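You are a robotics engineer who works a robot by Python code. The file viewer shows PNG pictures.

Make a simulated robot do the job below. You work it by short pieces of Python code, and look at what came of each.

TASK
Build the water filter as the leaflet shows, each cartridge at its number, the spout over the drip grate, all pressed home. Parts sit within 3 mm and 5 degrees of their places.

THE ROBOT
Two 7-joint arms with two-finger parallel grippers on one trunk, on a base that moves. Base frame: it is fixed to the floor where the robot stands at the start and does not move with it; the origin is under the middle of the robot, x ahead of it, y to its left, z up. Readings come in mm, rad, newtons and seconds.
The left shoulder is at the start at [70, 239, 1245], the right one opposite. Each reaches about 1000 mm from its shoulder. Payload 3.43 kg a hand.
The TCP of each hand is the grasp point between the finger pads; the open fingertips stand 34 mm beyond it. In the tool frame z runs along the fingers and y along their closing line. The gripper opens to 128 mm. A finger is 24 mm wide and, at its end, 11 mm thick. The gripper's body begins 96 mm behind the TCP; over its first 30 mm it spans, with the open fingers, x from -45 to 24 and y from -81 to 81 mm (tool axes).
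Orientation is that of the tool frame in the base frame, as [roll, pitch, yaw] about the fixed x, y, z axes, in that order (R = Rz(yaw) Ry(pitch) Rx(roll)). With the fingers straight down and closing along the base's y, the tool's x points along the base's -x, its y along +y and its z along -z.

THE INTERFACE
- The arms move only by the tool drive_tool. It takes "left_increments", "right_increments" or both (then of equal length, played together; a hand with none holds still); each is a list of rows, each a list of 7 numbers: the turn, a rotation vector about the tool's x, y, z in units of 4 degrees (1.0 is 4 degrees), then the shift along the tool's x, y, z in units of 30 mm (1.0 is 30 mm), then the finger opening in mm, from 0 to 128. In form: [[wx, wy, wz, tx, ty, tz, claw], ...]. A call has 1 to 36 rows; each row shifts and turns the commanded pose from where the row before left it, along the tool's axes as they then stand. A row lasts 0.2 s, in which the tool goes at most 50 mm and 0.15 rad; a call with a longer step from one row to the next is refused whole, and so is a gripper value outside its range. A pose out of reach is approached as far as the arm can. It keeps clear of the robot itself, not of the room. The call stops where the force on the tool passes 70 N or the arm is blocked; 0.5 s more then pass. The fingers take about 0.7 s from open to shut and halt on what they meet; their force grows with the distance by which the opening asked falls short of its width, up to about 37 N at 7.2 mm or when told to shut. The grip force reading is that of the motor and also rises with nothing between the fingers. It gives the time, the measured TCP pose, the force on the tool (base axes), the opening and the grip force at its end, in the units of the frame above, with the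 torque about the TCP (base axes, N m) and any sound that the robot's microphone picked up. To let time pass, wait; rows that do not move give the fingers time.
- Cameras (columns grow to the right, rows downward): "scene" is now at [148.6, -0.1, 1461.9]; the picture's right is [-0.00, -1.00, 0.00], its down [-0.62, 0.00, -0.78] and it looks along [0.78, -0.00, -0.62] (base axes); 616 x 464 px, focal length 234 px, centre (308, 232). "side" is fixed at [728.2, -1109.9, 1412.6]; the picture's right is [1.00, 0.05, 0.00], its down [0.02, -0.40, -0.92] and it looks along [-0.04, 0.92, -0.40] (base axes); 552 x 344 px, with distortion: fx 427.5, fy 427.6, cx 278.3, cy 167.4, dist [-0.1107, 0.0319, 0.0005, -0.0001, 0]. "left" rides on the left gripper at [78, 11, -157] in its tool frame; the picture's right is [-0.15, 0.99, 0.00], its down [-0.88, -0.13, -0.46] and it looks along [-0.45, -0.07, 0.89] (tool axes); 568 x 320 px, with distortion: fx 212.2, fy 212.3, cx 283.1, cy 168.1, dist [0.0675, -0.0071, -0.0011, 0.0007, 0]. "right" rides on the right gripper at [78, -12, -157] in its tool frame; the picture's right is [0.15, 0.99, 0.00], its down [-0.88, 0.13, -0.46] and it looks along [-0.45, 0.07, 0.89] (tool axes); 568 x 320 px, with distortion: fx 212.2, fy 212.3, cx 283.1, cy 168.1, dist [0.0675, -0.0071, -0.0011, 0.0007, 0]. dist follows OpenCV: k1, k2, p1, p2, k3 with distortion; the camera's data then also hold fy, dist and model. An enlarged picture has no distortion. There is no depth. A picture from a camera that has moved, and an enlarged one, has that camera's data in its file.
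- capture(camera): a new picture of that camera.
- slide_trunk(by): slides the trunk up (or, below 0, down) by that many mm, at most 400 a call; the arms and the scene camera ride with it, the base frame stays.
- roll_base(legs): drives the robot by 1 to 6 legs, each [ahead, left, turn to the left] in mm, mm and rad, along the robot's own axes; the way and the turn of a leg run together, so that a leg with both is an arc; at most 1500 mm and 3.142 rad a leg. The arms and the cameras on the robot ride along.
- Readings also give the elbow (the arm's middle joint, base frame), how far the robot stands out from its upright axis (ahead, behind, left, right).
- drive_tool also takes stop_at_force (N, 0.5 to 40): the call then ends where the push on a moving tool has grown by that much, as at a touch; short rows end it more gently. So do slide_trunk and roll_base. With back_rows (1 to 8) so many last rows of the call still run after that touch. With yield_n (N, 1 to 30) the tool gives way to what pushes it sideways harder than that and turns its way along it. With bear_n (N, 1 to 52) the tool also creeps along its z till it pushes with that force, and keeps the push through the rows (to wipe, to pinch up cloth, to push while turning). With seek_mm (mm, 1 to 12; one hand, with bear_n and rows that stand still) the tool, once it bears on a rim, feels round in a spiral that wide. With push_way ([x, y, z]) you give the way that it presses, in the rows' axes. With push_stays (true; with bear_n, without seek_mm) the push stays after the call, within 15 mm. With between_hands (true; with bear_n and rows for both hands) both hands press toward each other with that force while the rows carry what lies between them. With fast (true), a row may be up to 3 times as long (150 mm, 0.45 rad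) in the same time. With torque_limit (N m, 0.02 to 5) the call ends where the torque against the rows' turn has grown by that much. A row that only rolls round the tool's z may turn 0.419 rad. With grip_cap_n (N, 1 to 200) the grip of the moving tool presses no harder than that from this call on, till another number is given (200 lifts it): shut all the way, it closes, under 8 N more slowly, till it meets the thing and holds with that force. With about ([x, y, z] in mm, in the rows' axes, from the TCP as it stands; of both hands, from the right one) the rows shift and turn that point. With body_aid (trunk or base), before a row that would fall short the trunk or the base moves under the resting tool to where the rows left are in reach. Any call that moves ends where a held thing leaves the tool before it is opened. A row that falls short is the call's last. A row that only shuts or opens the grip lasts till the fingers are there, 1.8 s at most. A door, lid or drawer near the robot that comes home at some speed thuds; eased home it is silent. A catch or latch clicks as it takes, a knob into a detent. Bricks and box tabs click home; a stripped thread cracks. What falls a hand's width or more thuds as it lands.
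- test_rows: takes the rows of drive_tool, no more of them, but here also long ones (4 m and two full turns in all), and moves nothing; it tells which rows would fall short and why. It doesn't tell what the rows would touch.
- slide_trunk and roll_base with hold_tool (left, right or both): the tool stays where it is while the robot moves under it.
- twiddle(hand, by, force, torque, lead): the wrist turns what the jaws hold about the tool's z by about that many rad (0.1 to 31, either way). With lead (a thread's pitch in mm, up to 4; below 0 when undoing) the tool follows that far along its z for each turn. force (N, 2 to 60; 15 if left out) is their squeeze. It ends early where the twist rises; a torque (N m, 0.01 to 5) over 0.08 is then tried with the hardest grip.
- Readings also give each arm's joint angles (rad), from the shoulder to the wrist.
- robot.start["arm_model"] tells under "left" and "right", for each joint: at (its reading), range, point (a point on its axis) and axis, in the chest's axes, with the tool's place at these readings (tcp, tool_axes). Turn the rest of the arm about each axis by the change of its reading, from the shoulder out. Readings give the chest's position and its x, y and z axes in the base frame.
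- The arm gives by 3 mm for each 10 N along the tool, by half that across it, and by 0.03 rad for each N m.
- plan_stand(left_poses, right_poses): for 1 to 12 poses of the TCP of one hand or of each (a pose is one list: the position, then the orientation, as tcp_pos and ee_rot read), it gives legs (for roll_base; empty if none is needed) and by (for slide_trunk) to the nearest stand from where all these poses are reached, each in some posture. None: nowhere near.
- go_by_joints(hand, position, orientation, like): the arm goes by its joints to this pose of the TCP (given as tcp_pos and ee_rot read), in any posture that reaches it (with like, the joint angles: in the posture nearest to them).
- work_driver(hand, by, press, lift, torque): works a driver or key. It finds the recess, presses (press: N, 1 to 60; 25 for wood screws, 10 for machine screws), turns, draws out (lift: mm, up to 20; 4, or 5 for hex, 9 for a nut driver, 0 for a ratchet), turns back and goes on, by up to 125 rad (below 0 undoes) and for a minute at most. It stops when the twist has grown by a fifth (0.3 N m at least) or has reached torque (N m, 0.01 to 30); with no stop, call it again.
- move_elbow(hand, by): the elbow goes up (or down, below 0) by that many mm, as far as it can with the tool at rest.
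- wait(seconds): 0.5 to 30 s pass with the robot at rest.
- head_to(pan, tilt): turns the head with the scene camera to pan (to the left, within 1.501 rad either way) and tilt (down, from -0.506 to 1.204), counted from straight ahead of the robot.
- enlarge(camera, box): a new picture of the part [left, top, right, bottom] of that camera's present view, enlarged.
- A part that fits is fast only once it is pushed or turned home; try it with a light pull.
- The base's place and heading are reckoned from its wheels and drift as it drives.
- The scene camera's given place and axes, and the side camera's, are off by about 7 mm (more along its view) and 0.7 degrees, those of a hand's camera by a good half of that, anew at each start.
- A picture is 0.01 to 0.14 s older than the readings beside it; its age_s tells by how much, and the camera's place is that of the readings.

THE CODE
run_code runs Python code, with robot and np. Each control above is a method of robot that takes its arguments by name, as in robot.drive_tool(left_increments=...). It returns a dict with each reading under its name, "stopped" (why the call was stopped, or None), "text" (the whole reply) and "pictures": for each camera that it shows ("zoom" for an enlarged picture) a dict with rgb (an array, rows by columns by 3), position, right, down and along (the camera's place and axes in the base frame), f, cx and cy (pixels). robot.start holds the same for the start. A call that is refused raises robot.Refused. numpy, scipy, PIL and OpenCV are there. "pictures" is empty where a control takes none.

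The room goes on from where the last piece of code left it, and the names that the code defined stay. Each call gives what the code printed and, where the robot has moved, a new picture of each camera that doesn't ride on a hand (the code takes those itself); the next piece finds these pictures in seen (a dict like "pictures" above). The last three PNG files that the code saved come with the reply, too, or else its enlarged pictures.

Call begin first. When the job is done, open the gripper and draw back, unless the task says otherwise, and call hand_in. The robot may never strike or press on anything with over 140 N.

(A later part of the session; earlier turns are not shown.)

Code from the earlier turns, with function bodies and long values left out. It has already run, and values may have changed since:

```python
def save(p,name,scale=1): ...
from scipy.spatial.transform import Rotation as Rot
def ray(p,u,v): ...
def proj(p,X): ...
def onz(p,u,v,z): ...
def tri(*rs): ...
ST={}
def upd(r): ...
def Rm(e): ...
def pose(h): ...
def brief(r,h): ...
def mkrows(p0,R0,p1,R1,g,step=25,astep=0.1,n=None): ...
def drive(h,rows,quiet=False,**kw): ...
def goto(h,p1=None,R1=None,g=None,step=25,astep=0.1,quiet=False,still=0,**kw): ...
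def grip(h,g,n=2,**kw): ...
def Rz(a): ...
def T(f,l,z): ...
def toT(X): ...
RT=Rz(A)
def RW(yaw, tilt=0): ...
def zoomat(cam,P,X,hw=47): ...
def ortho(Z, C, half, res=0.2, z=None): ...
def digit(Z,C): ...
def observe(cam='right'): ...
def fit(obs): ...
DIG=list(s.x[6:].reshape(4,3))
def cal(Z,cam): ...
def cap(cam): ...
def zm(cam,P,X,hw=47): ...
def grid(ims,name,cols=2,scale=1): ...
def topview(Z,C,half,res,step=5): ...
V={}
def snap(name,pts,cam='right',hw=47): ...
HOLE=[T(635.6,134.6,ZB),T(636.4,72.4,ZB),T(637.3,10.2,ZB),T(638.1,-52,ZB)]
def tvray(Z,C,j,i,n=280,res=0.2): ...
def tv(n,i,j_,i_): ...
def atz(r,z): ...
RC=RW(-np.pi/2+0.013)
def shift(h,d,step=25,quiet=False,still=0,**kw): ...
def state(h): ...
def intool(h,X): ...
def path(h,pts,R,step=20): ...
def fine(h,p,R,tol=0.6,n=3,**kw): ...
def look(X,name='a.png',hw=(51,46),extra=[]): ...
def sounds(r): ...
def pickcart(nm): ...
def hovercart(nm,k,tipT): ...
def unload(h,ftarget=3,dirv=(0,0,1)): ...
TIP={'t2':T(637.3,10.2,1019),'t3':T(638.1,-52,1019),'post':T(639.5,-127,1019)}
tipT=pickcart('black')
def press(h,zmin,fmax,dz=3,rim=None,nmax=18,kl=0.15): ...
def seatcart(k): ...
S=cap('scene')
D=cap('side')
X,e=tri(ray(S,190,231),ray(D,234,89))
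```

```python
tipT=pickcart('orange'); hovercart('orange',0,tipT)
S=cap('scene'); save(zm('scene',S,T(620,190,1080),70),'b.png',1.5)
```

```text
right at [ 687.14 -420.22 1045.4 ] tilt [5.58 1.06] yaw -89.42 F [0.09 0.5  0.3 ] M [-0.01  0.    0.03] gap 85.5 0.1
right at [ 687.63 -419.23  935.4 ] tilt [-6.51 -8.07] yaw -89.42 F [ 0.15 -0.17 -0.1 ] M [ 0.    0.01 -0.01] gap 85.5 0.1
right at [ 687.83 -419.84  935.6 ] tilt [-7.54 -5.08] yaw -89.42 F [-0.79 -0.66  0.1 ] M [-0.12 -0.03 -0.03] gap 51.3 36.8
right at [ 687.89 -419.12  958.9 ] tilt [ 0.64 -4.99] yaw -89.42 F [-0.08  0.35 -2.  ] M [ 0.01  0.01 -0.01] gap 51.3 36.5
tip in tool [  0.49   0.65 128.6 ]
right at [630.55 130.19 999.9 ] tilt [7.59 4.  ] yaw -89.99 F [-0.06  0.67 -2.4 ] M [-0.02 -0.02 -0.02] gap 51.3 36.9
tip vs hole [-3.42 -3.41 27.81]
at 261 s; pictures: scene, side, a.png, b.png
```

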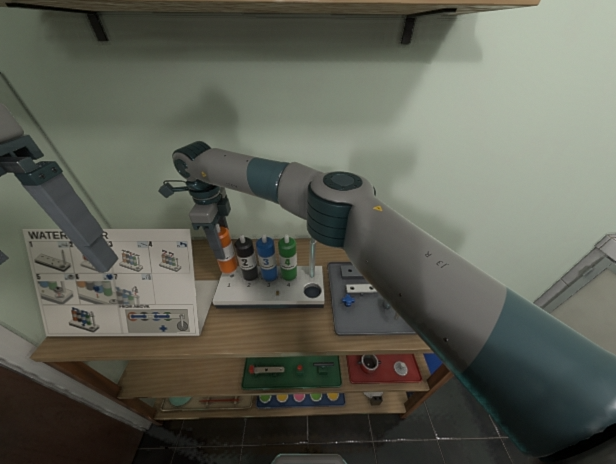

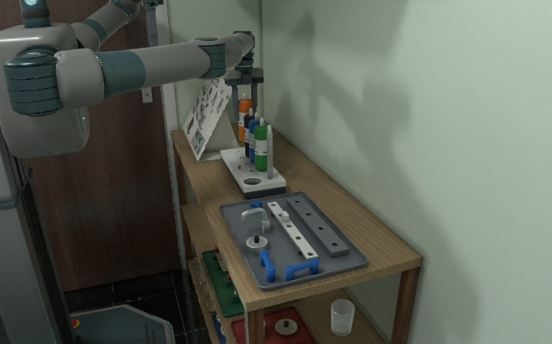

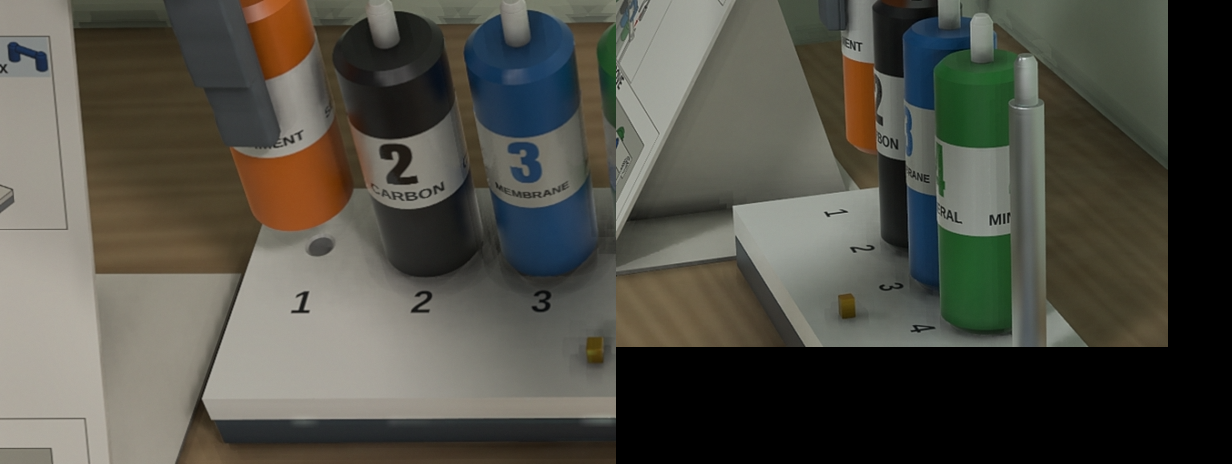

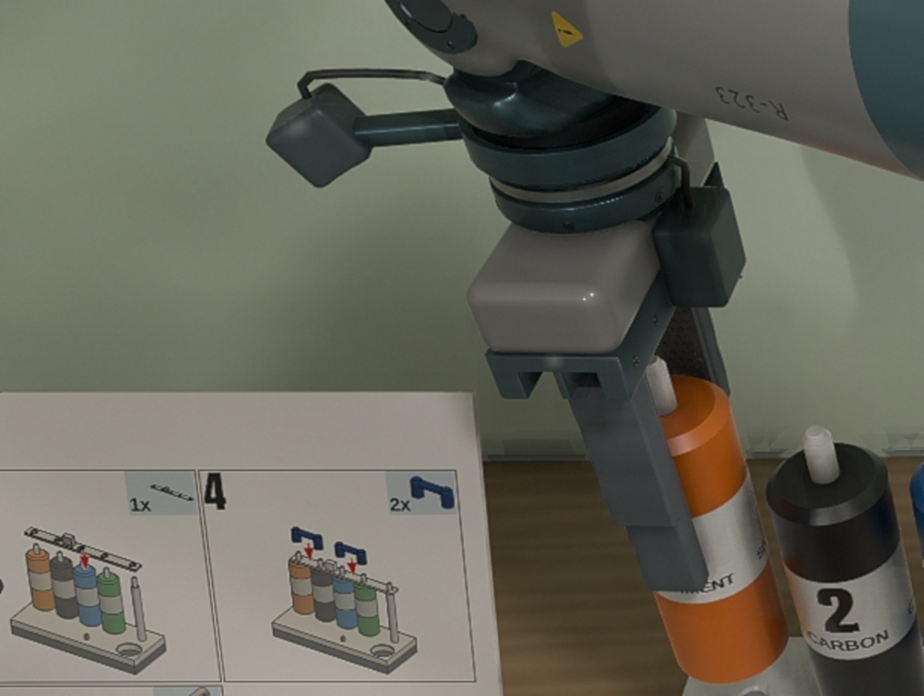

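```python
print(ST['text'])
hf,hl,_=toT(HOLE[0])
p0,R0=pose('right')
print(robot.test_rows(right_increments=mkrows(p0,R0,T(hf,hl,940),RC,0,10))['text'])
```

```text
clock: 260.9
left_tcp_pos: [244.5, 308.6, 1260.5]
left_ee_rot: [-3.141, -0.004, -2.76]
left_ft_force: [0.7, 0.0, 0.6]
left_moment: [0.03, 0.0, 0.0]
left_finger_gap: 128.1
left_grasp_force: 0.1
left_joint angles: [2.054, 1.126, -1.211, 2.299, -0.836, 1.976, -1.772]
left_elbow: [53.9, 541.5, 1348.4]
right_tcp_pos: [540.8, 349.4, 999.9]
right_ee_rot: [3.134, -0.004, 1.941]
right_ft_force: [-0.3, 0.6, -2.4]
right_moment: [-0.01, -0.02, -0.02]
right_finger_gap: 51.3
right_grasp_force: 36.9
right_joint angles: [1.562, -0.401, -1.55, 0.731, -1.6, 1.569, -0.429]
right_elbow: [484.2, 6.7, 1235.3]
right hand out of reach, approached as far as the arm can: row 1 (row 1: joint 2 at its end (1 is at the shoulder); short by 4.0 mm and 0.0 rad)
right joints allow a turn about the tool's z of: [3.316, -2.443]
trunk travel left (down, up): [-718.0, 222.0]
robot x, y, heading: [48.7, -116.4, 0.378]
stands out: [695.0, 299.0, 692.0, 315.0]
chest position: [51.9, -115.2, 1238.5]
chest axes: [[0.9281, 0.3722, -0.004], [-0.3723, 0.9281, -0.0028], [0.0027, 0.004, 1.0]]
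head pan, tilt: [0.002, 0.702]
stops so far: 1
right hand would fall short: row 2, 4, 7 (row 2: joint 2 at its end (1 is at the shoulder); short by 9.0 mm and 0.0 rad; no clear posture reaches the last pose from here; it does with the base 100.0 mm ahead and 0.0 to the left; it does with the tool turned by [0.244, -0.105, 0.0] rad about the base axes; with body_aid the robot looks for a place from which the rows are in reach)
at 261 s; pictures: scene, side
```

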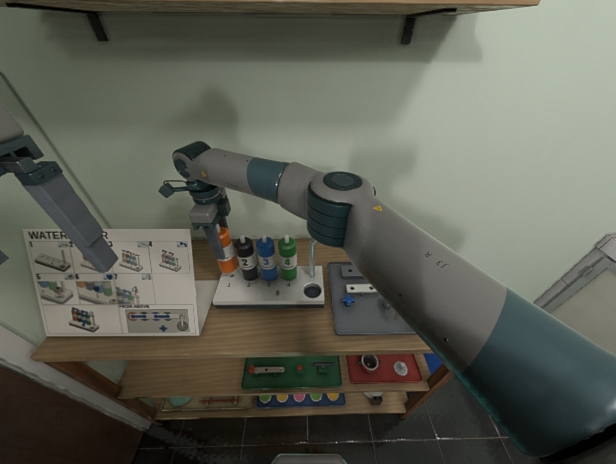

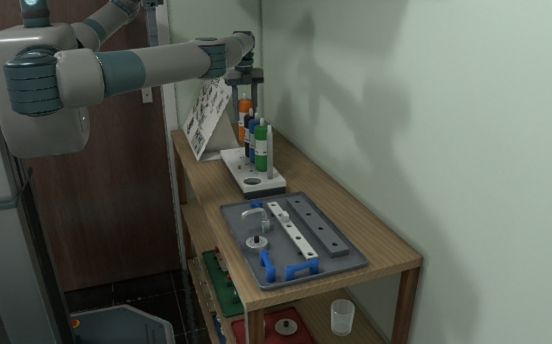

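```python
path('right',[(600,125,1020),(545,110,1035),(520,-20,1035)],RC)
r=upd(robot.roll_base(legs=[[50,45,0]])); print(r['stopped'],ST['robot x, y, heading']); sounds(r); state('right')
def redigit():
    upd(robot.wait(seconds=0.5)); P=cap('right'); out={}
    for k,C in enumerate(DIG):
        u,v=proj(P,C)
        if not(10<u<558 and 10<v<310): continue
        d=digit(zm('right',P,C),C)
        if d is not None: out[k]=toT(d[0]-C); print(k,out[k],round(d[1]))
    return P,out
P,o=redigit(); save(P,'a.png',2)
```

```text
None [76.4, -60.2, 0.385]
right at [ 569.44   25.18 1035.2 ] tilt [-4.53 -4.07] yaw -89.07 F [-0.13 -0.06 -1.6 ] M [-0.01  0.    0.03] gap 51.3 36.9
0 [ 0.02 -0.94  0.  ] 57
1 [ 0.08 -0.86  0.  ] 69
2 [ 1.64 -3.77  0.  ] 34
at 268 s; pictures: scene, side, a.png
```

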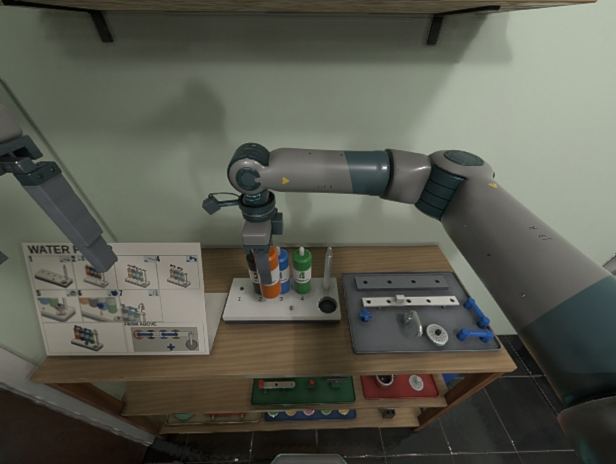

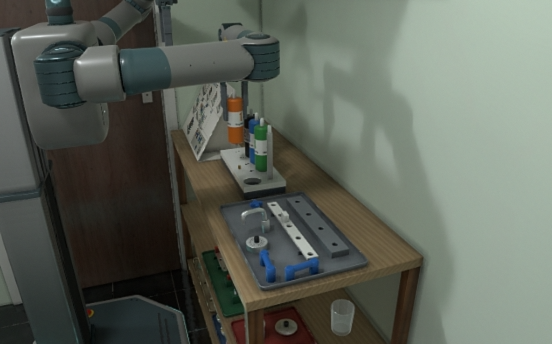

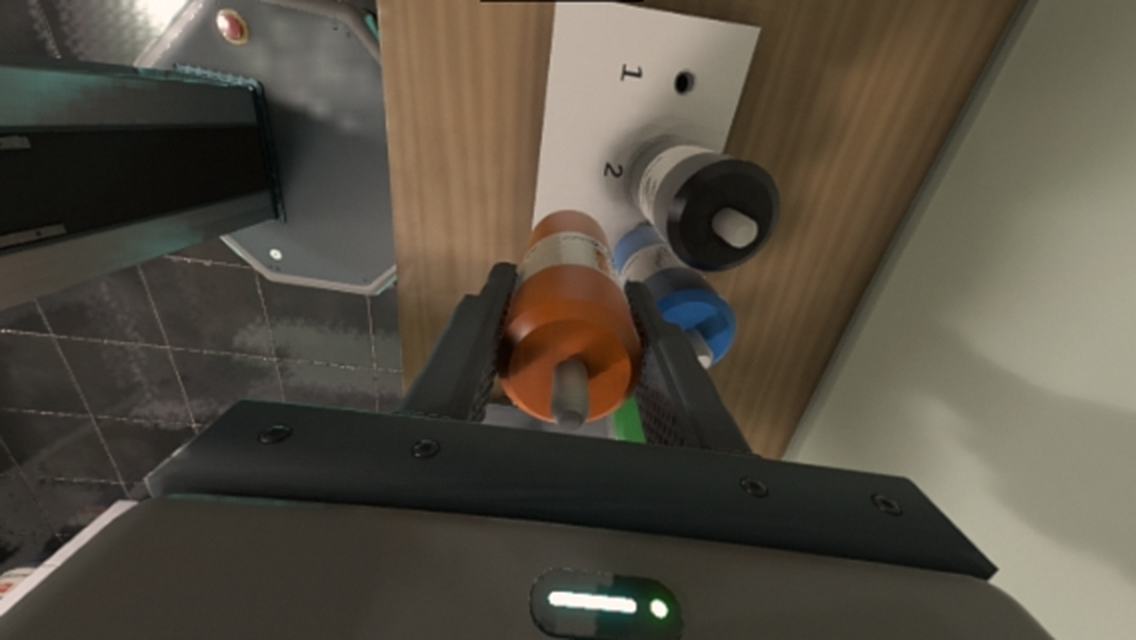

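```python
hl-=0.7
path('right',[(550,25,1035),(555,hl,1030),(hf,hl,1020)],RC)
fine('right',T(hf,hl,983),RC,step=10); sounds(ST)
p,R=pose('right'); print('tip vs hole',toT(p+R@tipT-HOLE[0]), ST['right_joint angles'])
p0,R0=pose('right')
print(robot.test_rows(right_increments=mkrows(p0,R0,T(hf,hl,940),RC,0,10))['text'])
look(HOLE[0]+[0,0,15]);
```

```text
right at [635.48 134.61 982.5 ] tilt [-5.55 -4.06] yaw -89.36 F [ 0.53  0.54 -1.6 ] M [-0.03 -0.01  0.  ] gap 51.3 36.7
tip vs hole [-0.19 -0.02 10.4 ] [1.541, -0.227, -1.573, 1.127, -1.595, 1.564, -0.215]
every row is in reach
at 276 s; pictures: scene, side, a.png
```

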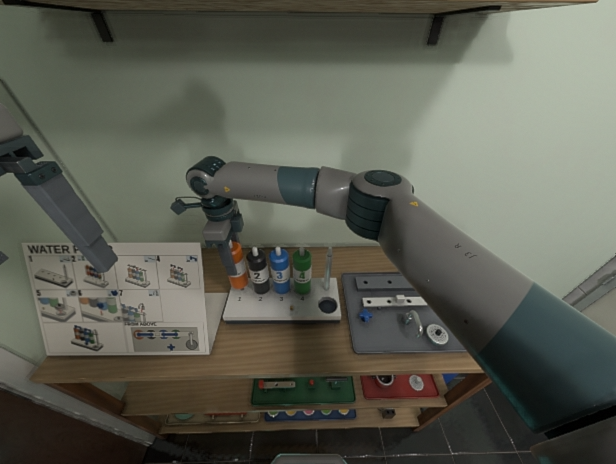

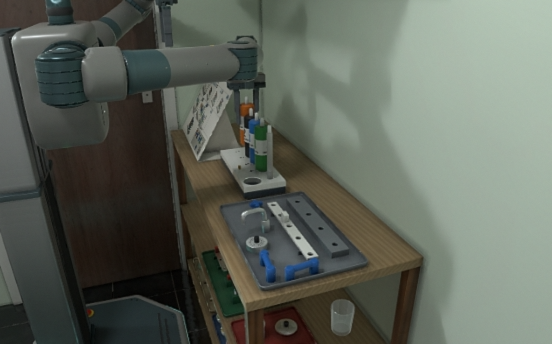

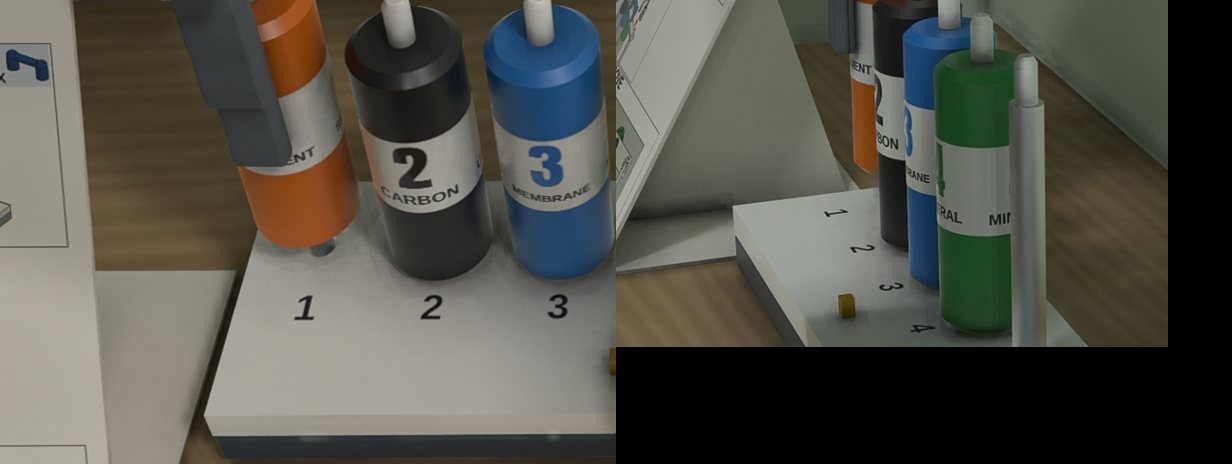

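```python
seatcart(0)
TIP={'t0':T(635.6,134.6,1020),'t1':T(636.4,72.4,1020),'t2':T(637.3,10.2,1020),'t3':T(638.1,-52,1020),'post':T(639.1,-127,1020)}
shift('right',[0,0,40],quiet=True)
goto('right',T(636,-20,1125),RC,g=128,quiet=True); snap('m1',TIP)
goto('right',T(636,-70,1125),RC,g=128,quiet=True); snap('m2',TIP)
grid([topview(V[n][k],TIP[k],12,0.1) if k in V[n] else np.zeros((240,240,3)) for n in('m1','m2') for k in TIP],'b.png',5)
for n in('m1','m2'): print(toT(V[n]['P']['position']))
```

```text
[635.53 135.02 975.8 ] F [ 0.23 -0.52 -2.6 ] M [-0.02 -0.   -0.02]
   [635.06 134.34 971.7 ] F [ 0.41 -0.59 -2.1 ] M [ 0.03 -0.03  0.01]
   [636.22 133.47 970.3 ] F [-1.01 -0.68 -0.9 ] M [-0.13  0.17  0.02]
   [635.44 133.12 967.9 ] F [-1.1  -1.72  2.1 ] M [-0.35  0.22  0.  ]
   [635.7  134.63 963.9 ] F [-1.07 -2.48  2.3 ] M [-0.35  0.12 -0.01]
   [634.3  133.78 963.  ] F [-1.45 -1.8   4.7 ] M [-0.25  0.07 -0.04]
   [634.31 133.24 962.4 ] F [-0.61 -0.73 10.3 ] M [-0.19  0.14  0.04]
   [633.55 133.21 959.6 ] F [-1.31 -0.89 13.  ] M [-0.19  0.11  0.  ]
   >> heard: snap
   [634.39 132.89 957.8 ] F [-2.07 -2.84 12.1 ] M [-0.27  0.01 -0.03]
   [634.13 132.78 957.8 ] F [-1.24 -2.09 18.5 ] M [-0.28 -0.03  0.01]
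   [633.81 132.79 957.7 ] F [-0.83 -2.68 24.9 ] M [-0.33 -0.04  0.01]
right at [633.94 132.85 957.8 ] tilt [-2.53 -7.02] yaw -89.47 F [-1.47 -1.58  4.3 ] M [-0.2  -0.18  0.04] gap 51.3 37.2
right at [ 634.35  130.86 1074.3 ] tilt [-6.6   0.94] yaw -89.47 F [-0.49  0.4   0.5 ] M [-0.03  0.01  0.01] gap 85.4 0.1
[ 625.33   58.27 1287.17]
[ 623.93    7.66 1288.57]
at 297 s; pictures: scene, side, a.png, b.png
```

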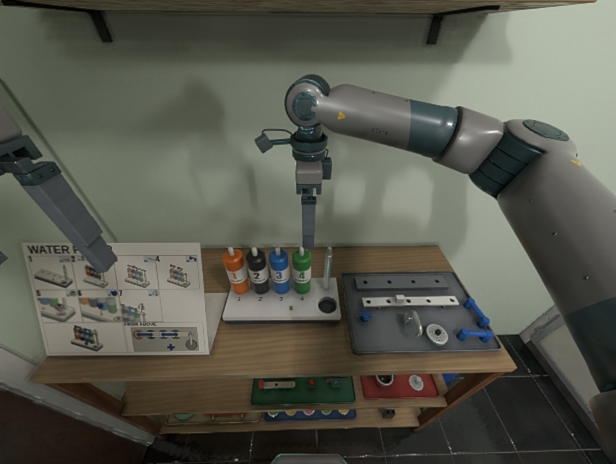

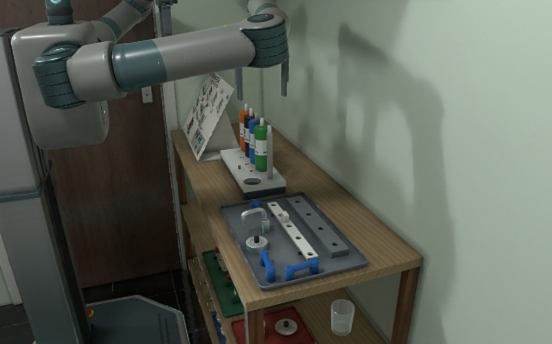

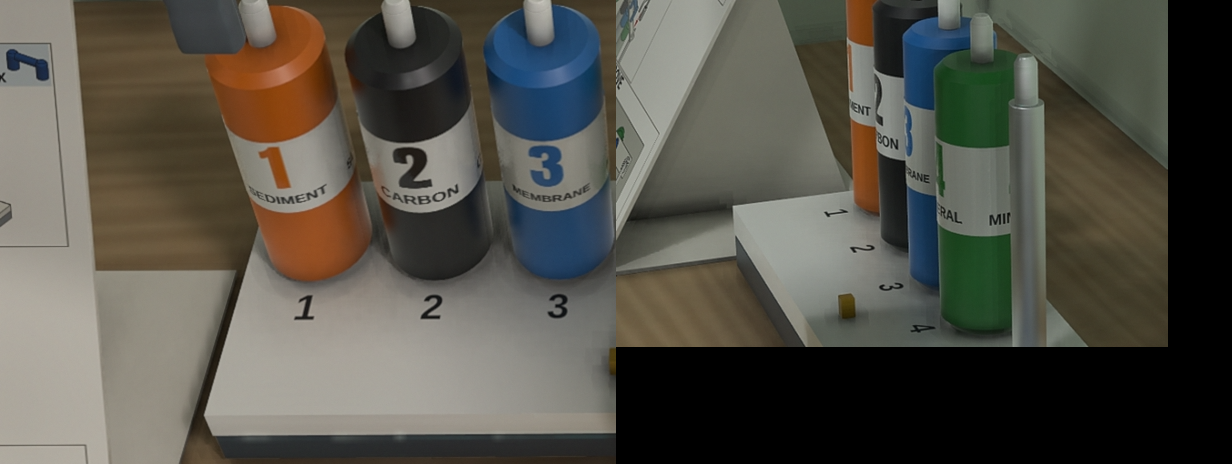

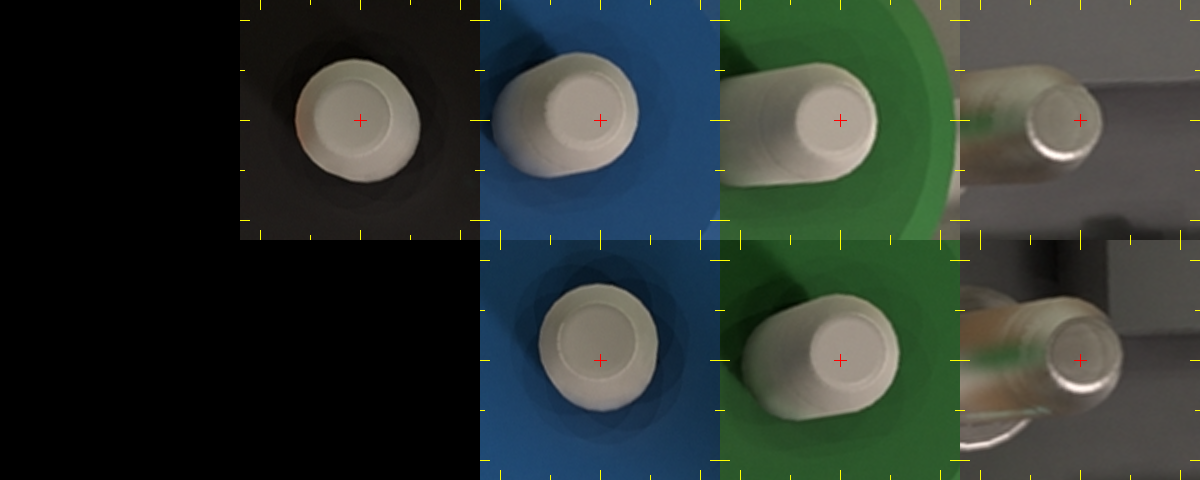

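```python
goto('right',T(636,45,1125),RC,g=128,quiet=True); snap('m3',TIP)
grid([topview(V[n][k],TIP[k],12,0.1) if k in V[n] else np.zeros((240,240,3)) for n in('m3',) for k in TIP],'b.png',5)
goto('right',T(600,-380,1125),RC,quiet=True,step=30)
goto('right',T(600,-400,1000),RC,quiet=True)
BR={f'h{i}':T(604+0.02*d,-296-d,818) for i,d in enumerate([0,62,124,186,261])}; BR['blk']=T(606,-389,835)
P=snap('r1',BR); save(P,'a.png',2)
goto('right',T(620,-400,1000),RW(0),quiet=True); P=snap('r2',BR)
grid([topview(V[n][k],BR[k],20,0.2) if k in V[n] else np.zeros((200,200,3)) for n in('r1','r2') for k in BR],'c.png',6)
for n in('r1','r2'): print(toT(V[n]['P']['position']))
```

```text
[ 587.87 -322.23 1163.47]
[ 543.27 -409.51 1165.58]
at 310 s; pictures: scene, side, b.png, a.png, c.png
```

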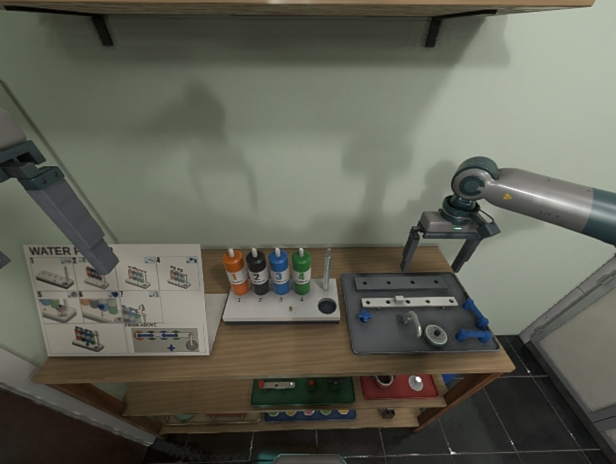

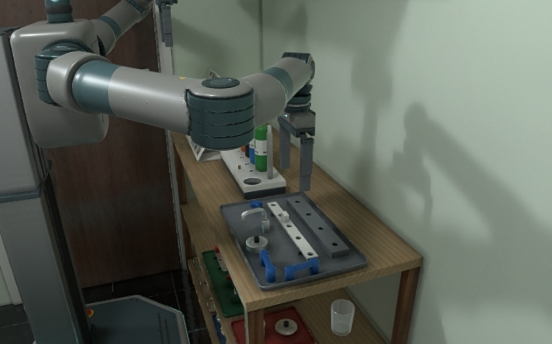

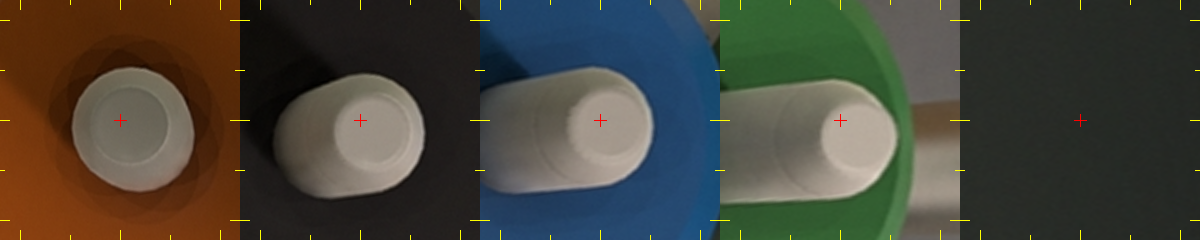

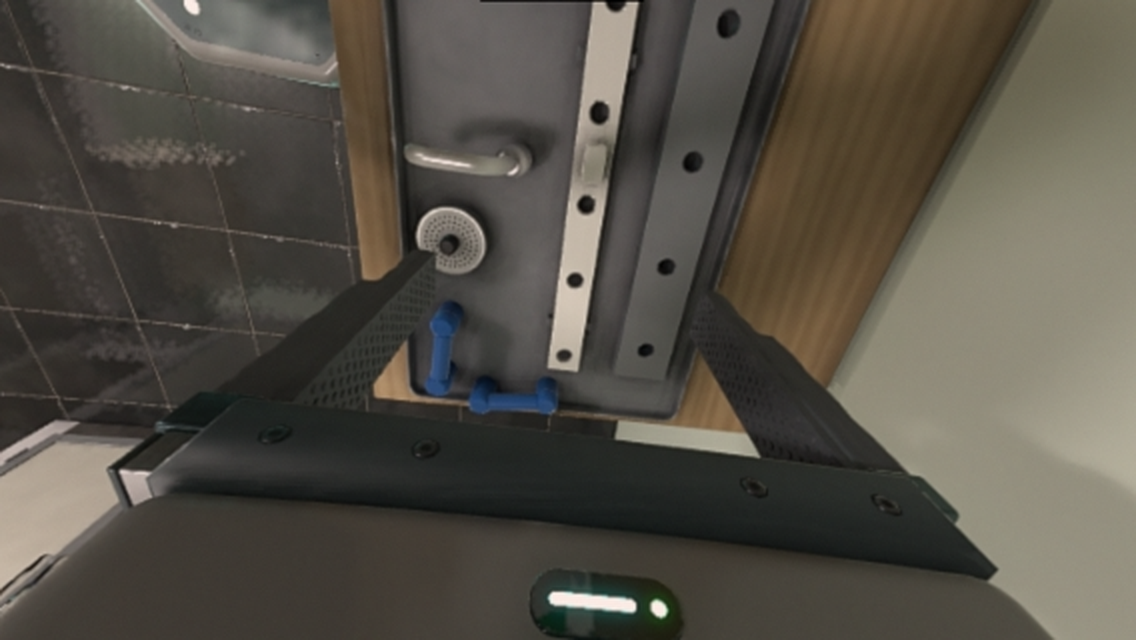

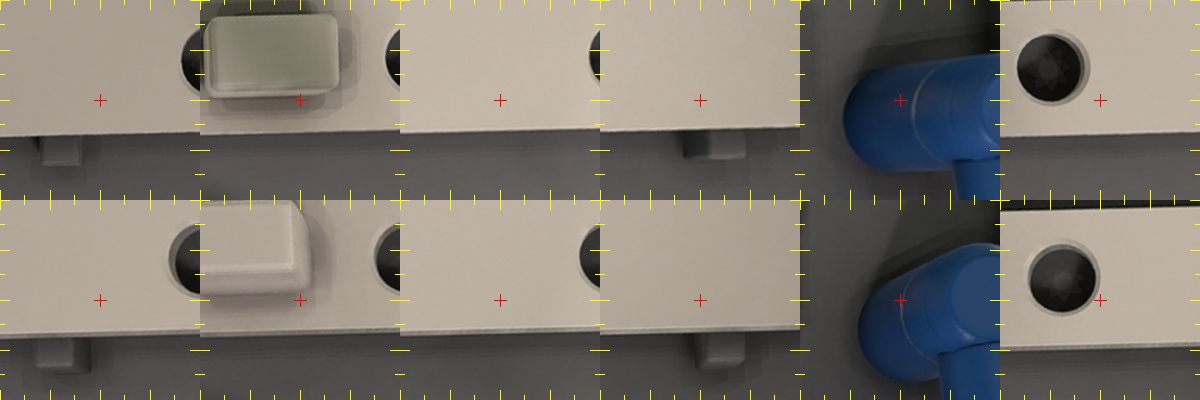

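```python
BR={f'h{i}':T(610.5+0.015*d,-257-d,818) for i,d in enumerate([0,62,124,186,261])}; BR['blk']=T(612,-350,835)
P=snap('r2',BR)
goto('right',T(612,-340,1000),RC,quiet=True); P=snap('r1',BR)
grid([topview(V[n][k],BR[k],20,0.2) if k in V[n] else np.zeros((200,200,3)) for n in('r1','r2') for k in BR],'c.png',6)
for n in('r1','r2'): print(toT(V[n]['P']['position']))
```

```text
[ 601.18 -262.53 1162.77]
[ 543.18 -409.47 1165.58]
at 315 s; pictures: scene, side, c.png
```

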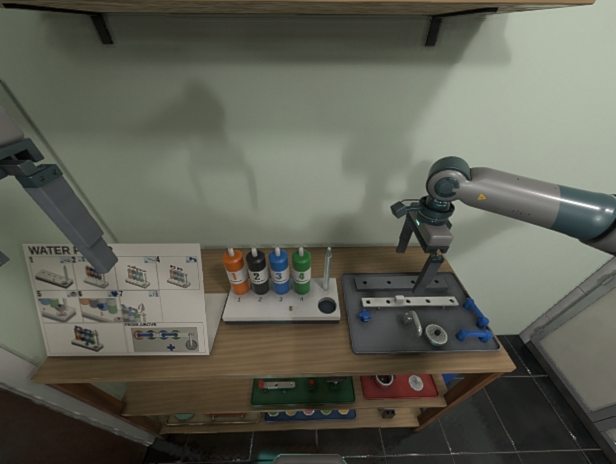

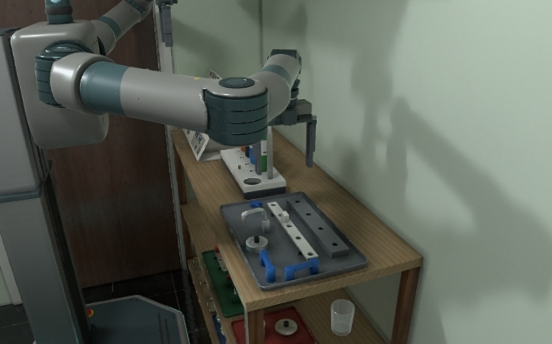

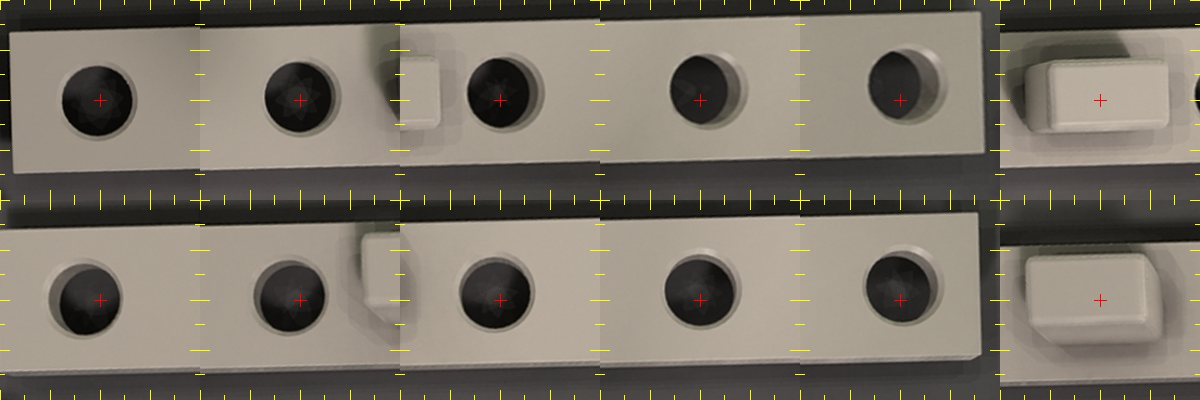

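```python
m1=dict(h0=(98,101),h1=(101,97),h2=(105,93),h3=(108,89),h4=(108,84),blk=(108.5,94))
m2=dict(h0=(83,98),h1=(90,95),h2=(96,92),h3=(102,88),h4=(104,85),blk=(86.5,88.5))
BX={}
for k in BR:
    X,e=tri(tvray(V['r1'][k],BR[k],*m1[k],200,0.2),tvray(V['r2'][k],BR[k],*m2[k],200,0.2)); BX[k]=X; print(k,toT(X),e)
D=cap('side'); save(zm('side',D,BX['blk'],46),'a.png',2)
```

```text
h0 [ 609.78 -256.71  824.51] [0.27 0.27]
h1 [ 611.58 -318.44  822.76] [0.21 0.21]
h2 [ 613.31 -380.7   821.78] [0.23 0.23]
h3 [ 615.17 -443.3   820.55] [0.12 0.12]
h4 [ 617.25 -518.58  819.33] [0.23 0.23]
blk [ 612.51 -349.21  844.12] [0.28 0.28]
at 315 s; pictures: a.png
```

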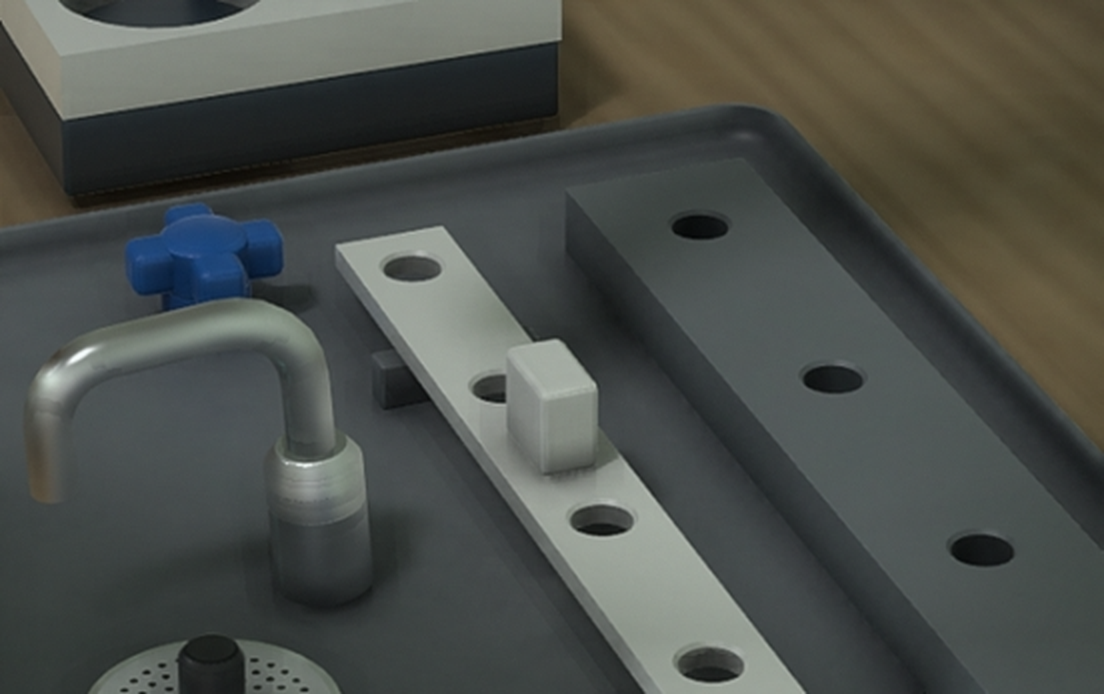

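```python
RB=RW(-np.pi/2+0.0285)
goto('right',T(612.5,-349.6,930),RB,g=34,quiet=True)
fine('right',T(612.5,-349.6,890),RB)
r=goto('right',T(612.5,-349.6,862),RB,step=6,stop_at_force=5,quiet=True)
fine('right',T(612.5,-349.6,858),RB)
P=cap('right'); look(BX['blk'],extra=[P,zm('right',P,BX['blk'],60)]);
```

```text
right at [ 613.18 -350.13  891.3 ] tilt [-0.42 -6.01] yaw -88.33 F [-0.37 -0.39  0.8 ] M [ 0.03 -0.03  0.02] gap 34.4 0.0
right at [ 611.58 -349.29  860.5 ] tilt [1.47 4.05] yaw -88.27 F [0.46 0.36 0.1 ] M [-0.   -0.01  0.02] gap 34.4 0.0
at 323 s; pictures: scene, side, a.png
```

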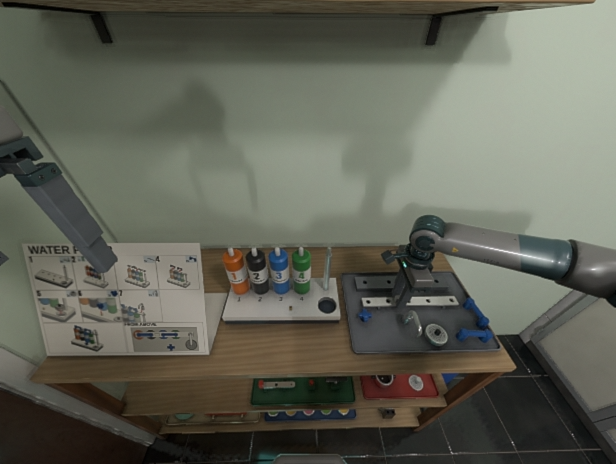

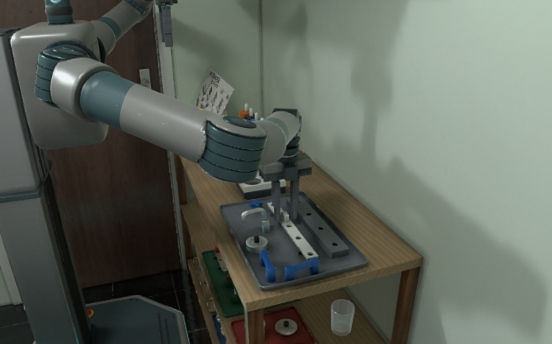

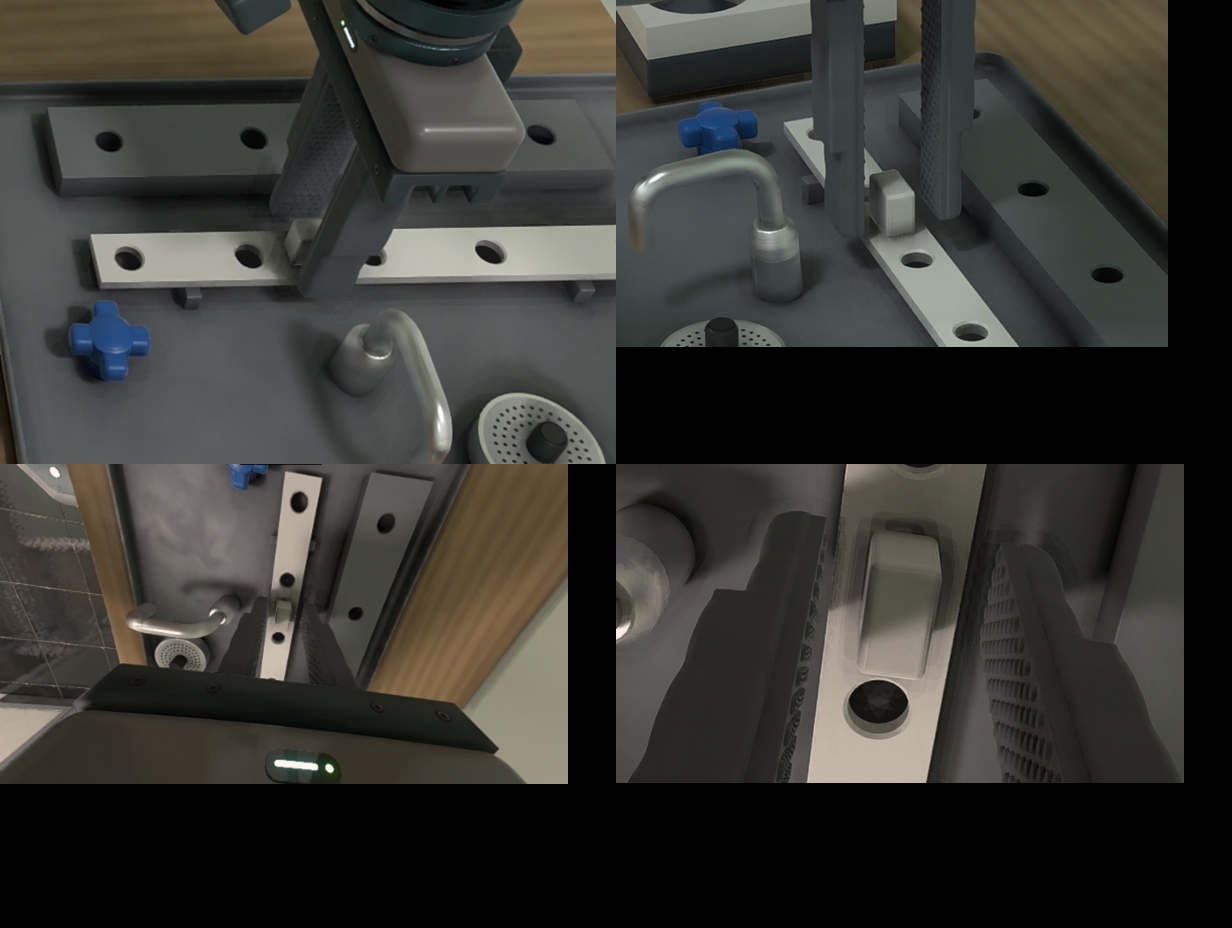

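```python
shift('right',[0.5,0,-2],still=2,quiet=True); state('right')
grip('right',0,n=3,quiet=True); state('right')
GB=pose('right')
HT={k:intool('right',X) for k,X in {**{f'h{i}':T(609.8+0.0285*d,-256.7-d,821.5) for i,d in enumerate([0,62,124,186,261])}}.items()}
print(HT)
def held(name,pts,h='right',hw=47):
    upd(robot.wait(seconds=0.5)); P=cap(h); p,R=pose(h); V[name]=dict(P=P,pose=(p,R),X={})
    for k,x in pts.items():
        X=p+R@x; u,v=proj(P,X); V[name]['X'][k]=X
        if 0<u<568 and 0<v<320: V[name][k]=zm(h,P,X,hw)
    return P
held('hb0',HT)
r=shift('right',[0,0,20],step=5,stop_at_force=10,still=1,quiet=True); state('right')
shift('right',[0,0,60],step=15,quiet=True); state('right')
P=held('hb1',HT)
grid([topview(V[n][k],V[n]['X'][k],15,0.125) if k in V[n] else np.zeros((240,240,3)) for n in('hb0','hb1') for k in ('h0','h1','h2','h3')],'c.png',4)
look(pose('right')[0]+[0,0,-36],hw=(100,80));
```

```text
right at [ 613.44 -350.02  857.  ] tilt [1.47 4.05] yaw -88.27 F [0.07 0.19 0.6 ] M [-0.03  0.02 -0.01] gap 34.4 0.0
right at [ 613.29 -349.85  856.7 ] tilt [0.53 2.02] yaw -88.27 F [-0.02  0.22  1.1 ] M [0.01 0.03 0.01] gap 12.8 36.8
{'h0': array([93.14, -0.7 , 35.39]), 'h1': array([31.12, -0.8 , 35.26]), 'h2': array([-30.91,  -0.91,  35.14]), 'h3': array([-92.93,  -1.02,  35.01]), 'h4': array([-167.96,   -1.14,   34.86])}
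right at [ 613.6  -351.26  876.3 ] tilt [0.47 4.02] yaw -88.27 F [-0.02 -0.32 -0.1 ] M [ 0.02 -0.02 -0.04] gap 12.8 36.8
right at [ 612.12 -349.29  937.1 ] tilt [0.47 4.02] yaw -88.27 F [-0.97  0.27  0.  ] M [-0.01  0.01 -0.01] gap 12.8 36.8
at 329 s; pictures: scene, side, c.png, a.png
```

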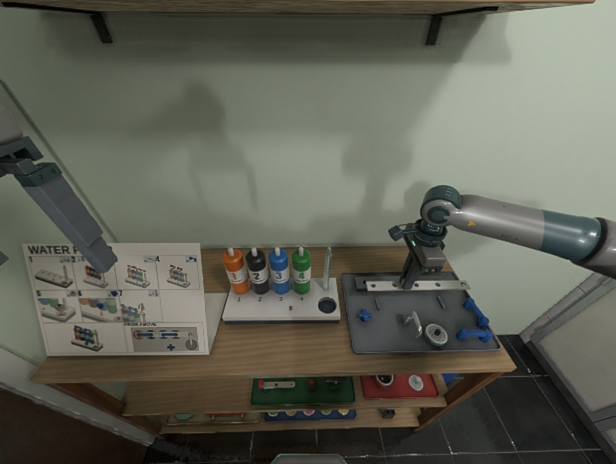

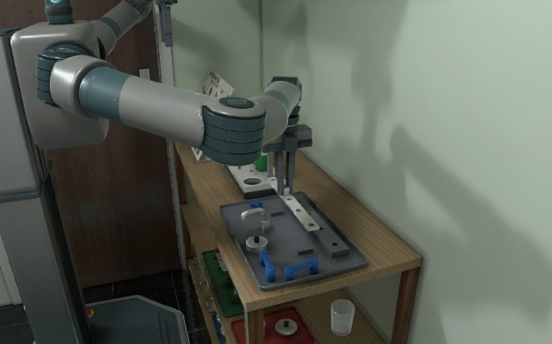

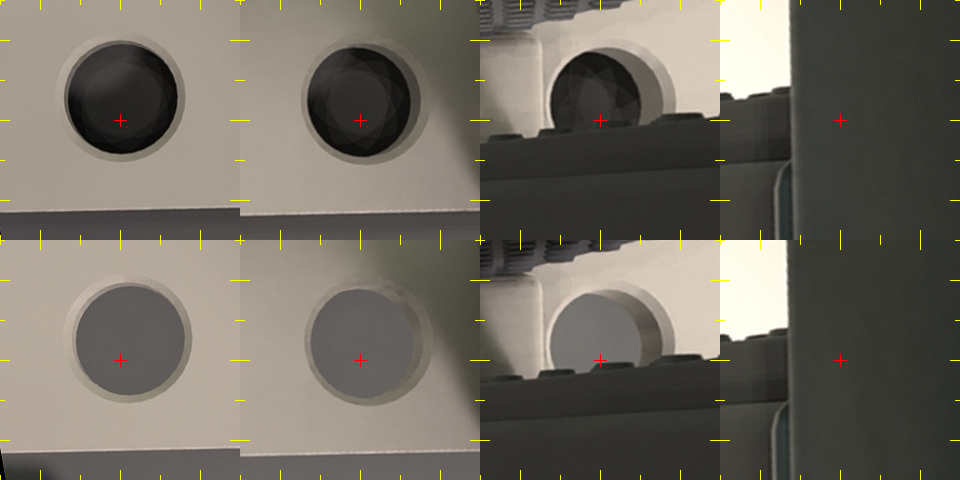

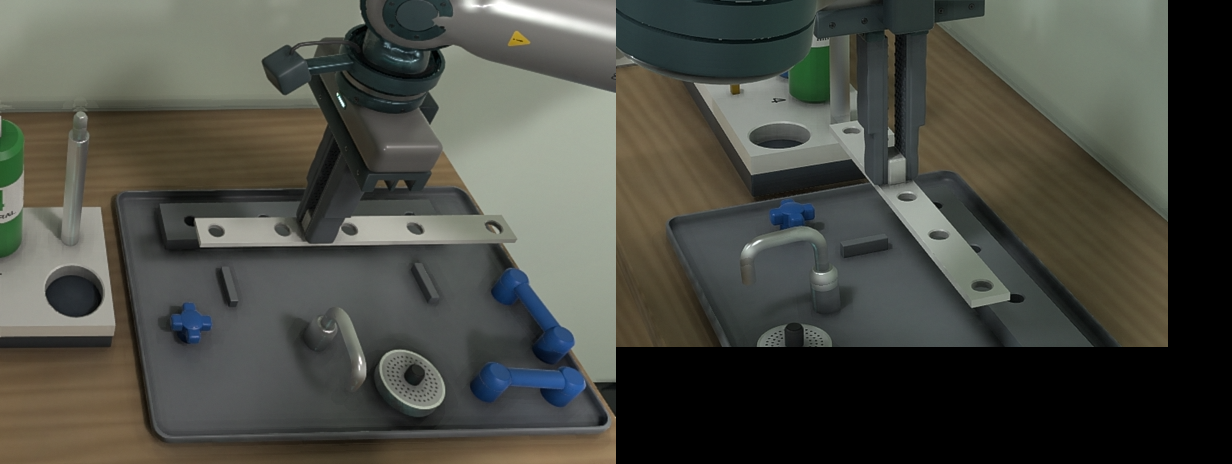

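```python
RB=RW(-np.pi/2+0.0134)
path('right',[(612,-350,1095),(635,41,1095)],RB,25)
fine('right',T(635.0,40.6,1072),RB,step=8)
def hover_view(name):
    upd(robot.wait(seconds=0.5)); P=cap('right'); p,R=pose('right'); ims=[]
    for i in range(3):
        X=p+R@HT[f'h{i}']; Z=zm('right',P,X); C=TIP[f't{i}']
        ims.append(topview(Z,C*[1,1,0]+[0,0,X[2]],15,0.125)); ims.append(topview(Z,C,15,0.125))
    grid(ims[0::2]+ims[1::2],name,3)
hover_view('b.png')
S=cap('scene'); D=cap('side')
grid([zm('scene',S,T(637,80,1025),51),zm('scene',S,T(637,-70,1025),51),zm('side',D,T(637,-40,1025),46)],'a.png')
```

```text
right at [ 635.29   39.54 1070.8 ] tilt [0.58 1.01] yaw -89.3 F [ 0.06 -0.13 -0.7 ] M [ 0.04 -0.01  0.03] gap 12.8 36.9
at 338 s; pictures: scene, side, b.png, a.png
```

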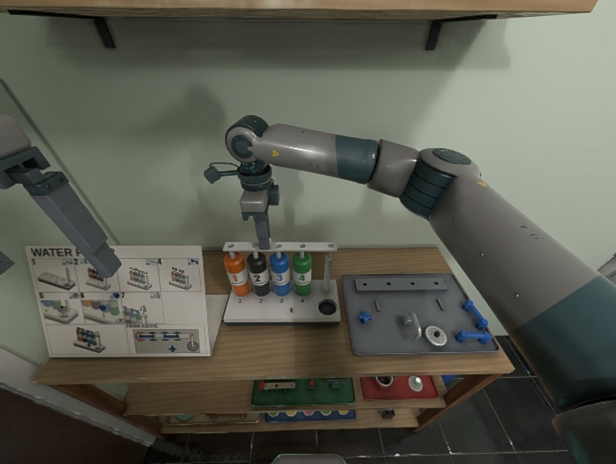

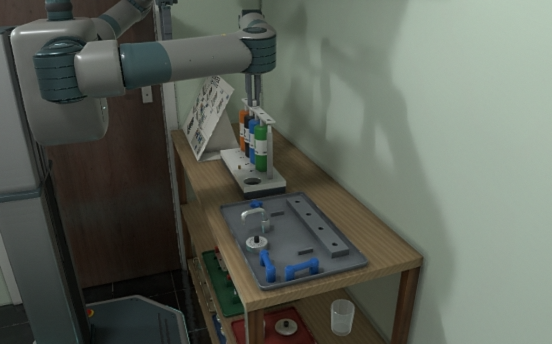

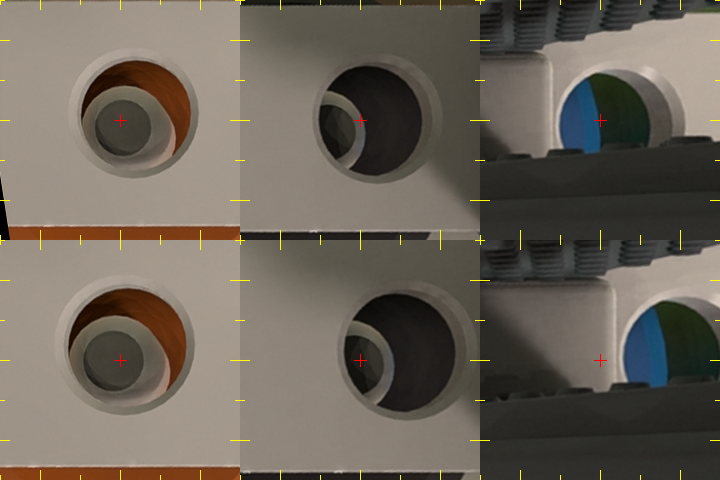

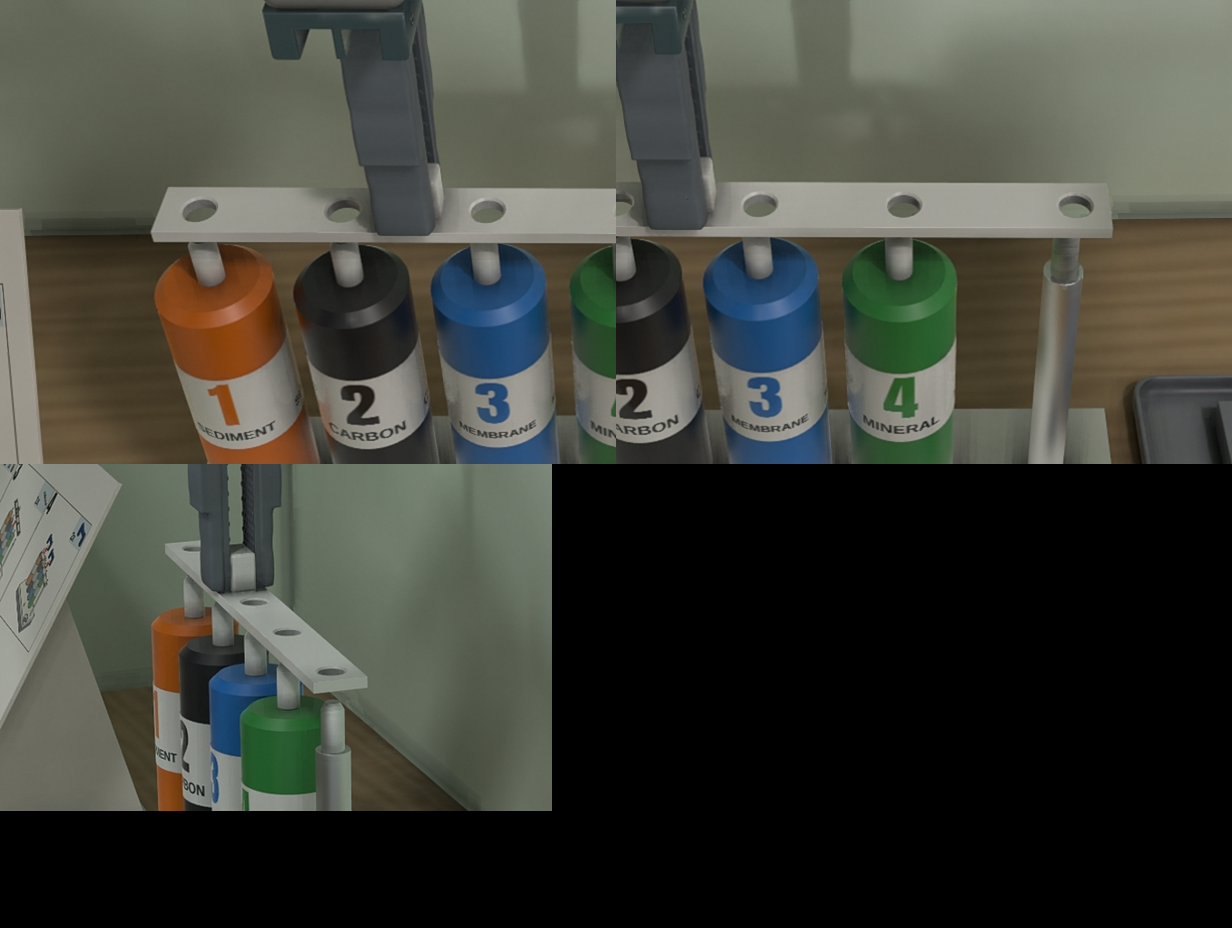

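```python
def nudge(h,d,yaw=0,rv=None,step=4,still=2,**kw):
    p,R=pose(h); dR=Rz(yaw) if rv is None else Rot.from_rotvec(RT@np.array(rv,float)).as_matrix()
    r=goto(h,p+RT@np.array(d,float),dR@R,step=step,still=still,quiet=True,**kw); sounds(r); state(h); return r
nudge('right',[0,2.4,-6],0.009)
hover_view('b.png')
S=cap('scene'); D=cap('side')
grid([zm('scene',S,T(637,80,1025),51),zm('scene',S,T(637,-70,1025),51),zm('side',D,T(637,-40,1025),46)],'a.png')
```

```text
right at [ 635.96   41.54 1065.8 ] tilt [0.57 1.01] yaw -88.73 F [-0.46 -0.36 -0.6 ] M [ 0.    0.01 -0.02] gap 12.8 37.9
at 339 s; pictures: scene, side, b.png, a.png
```

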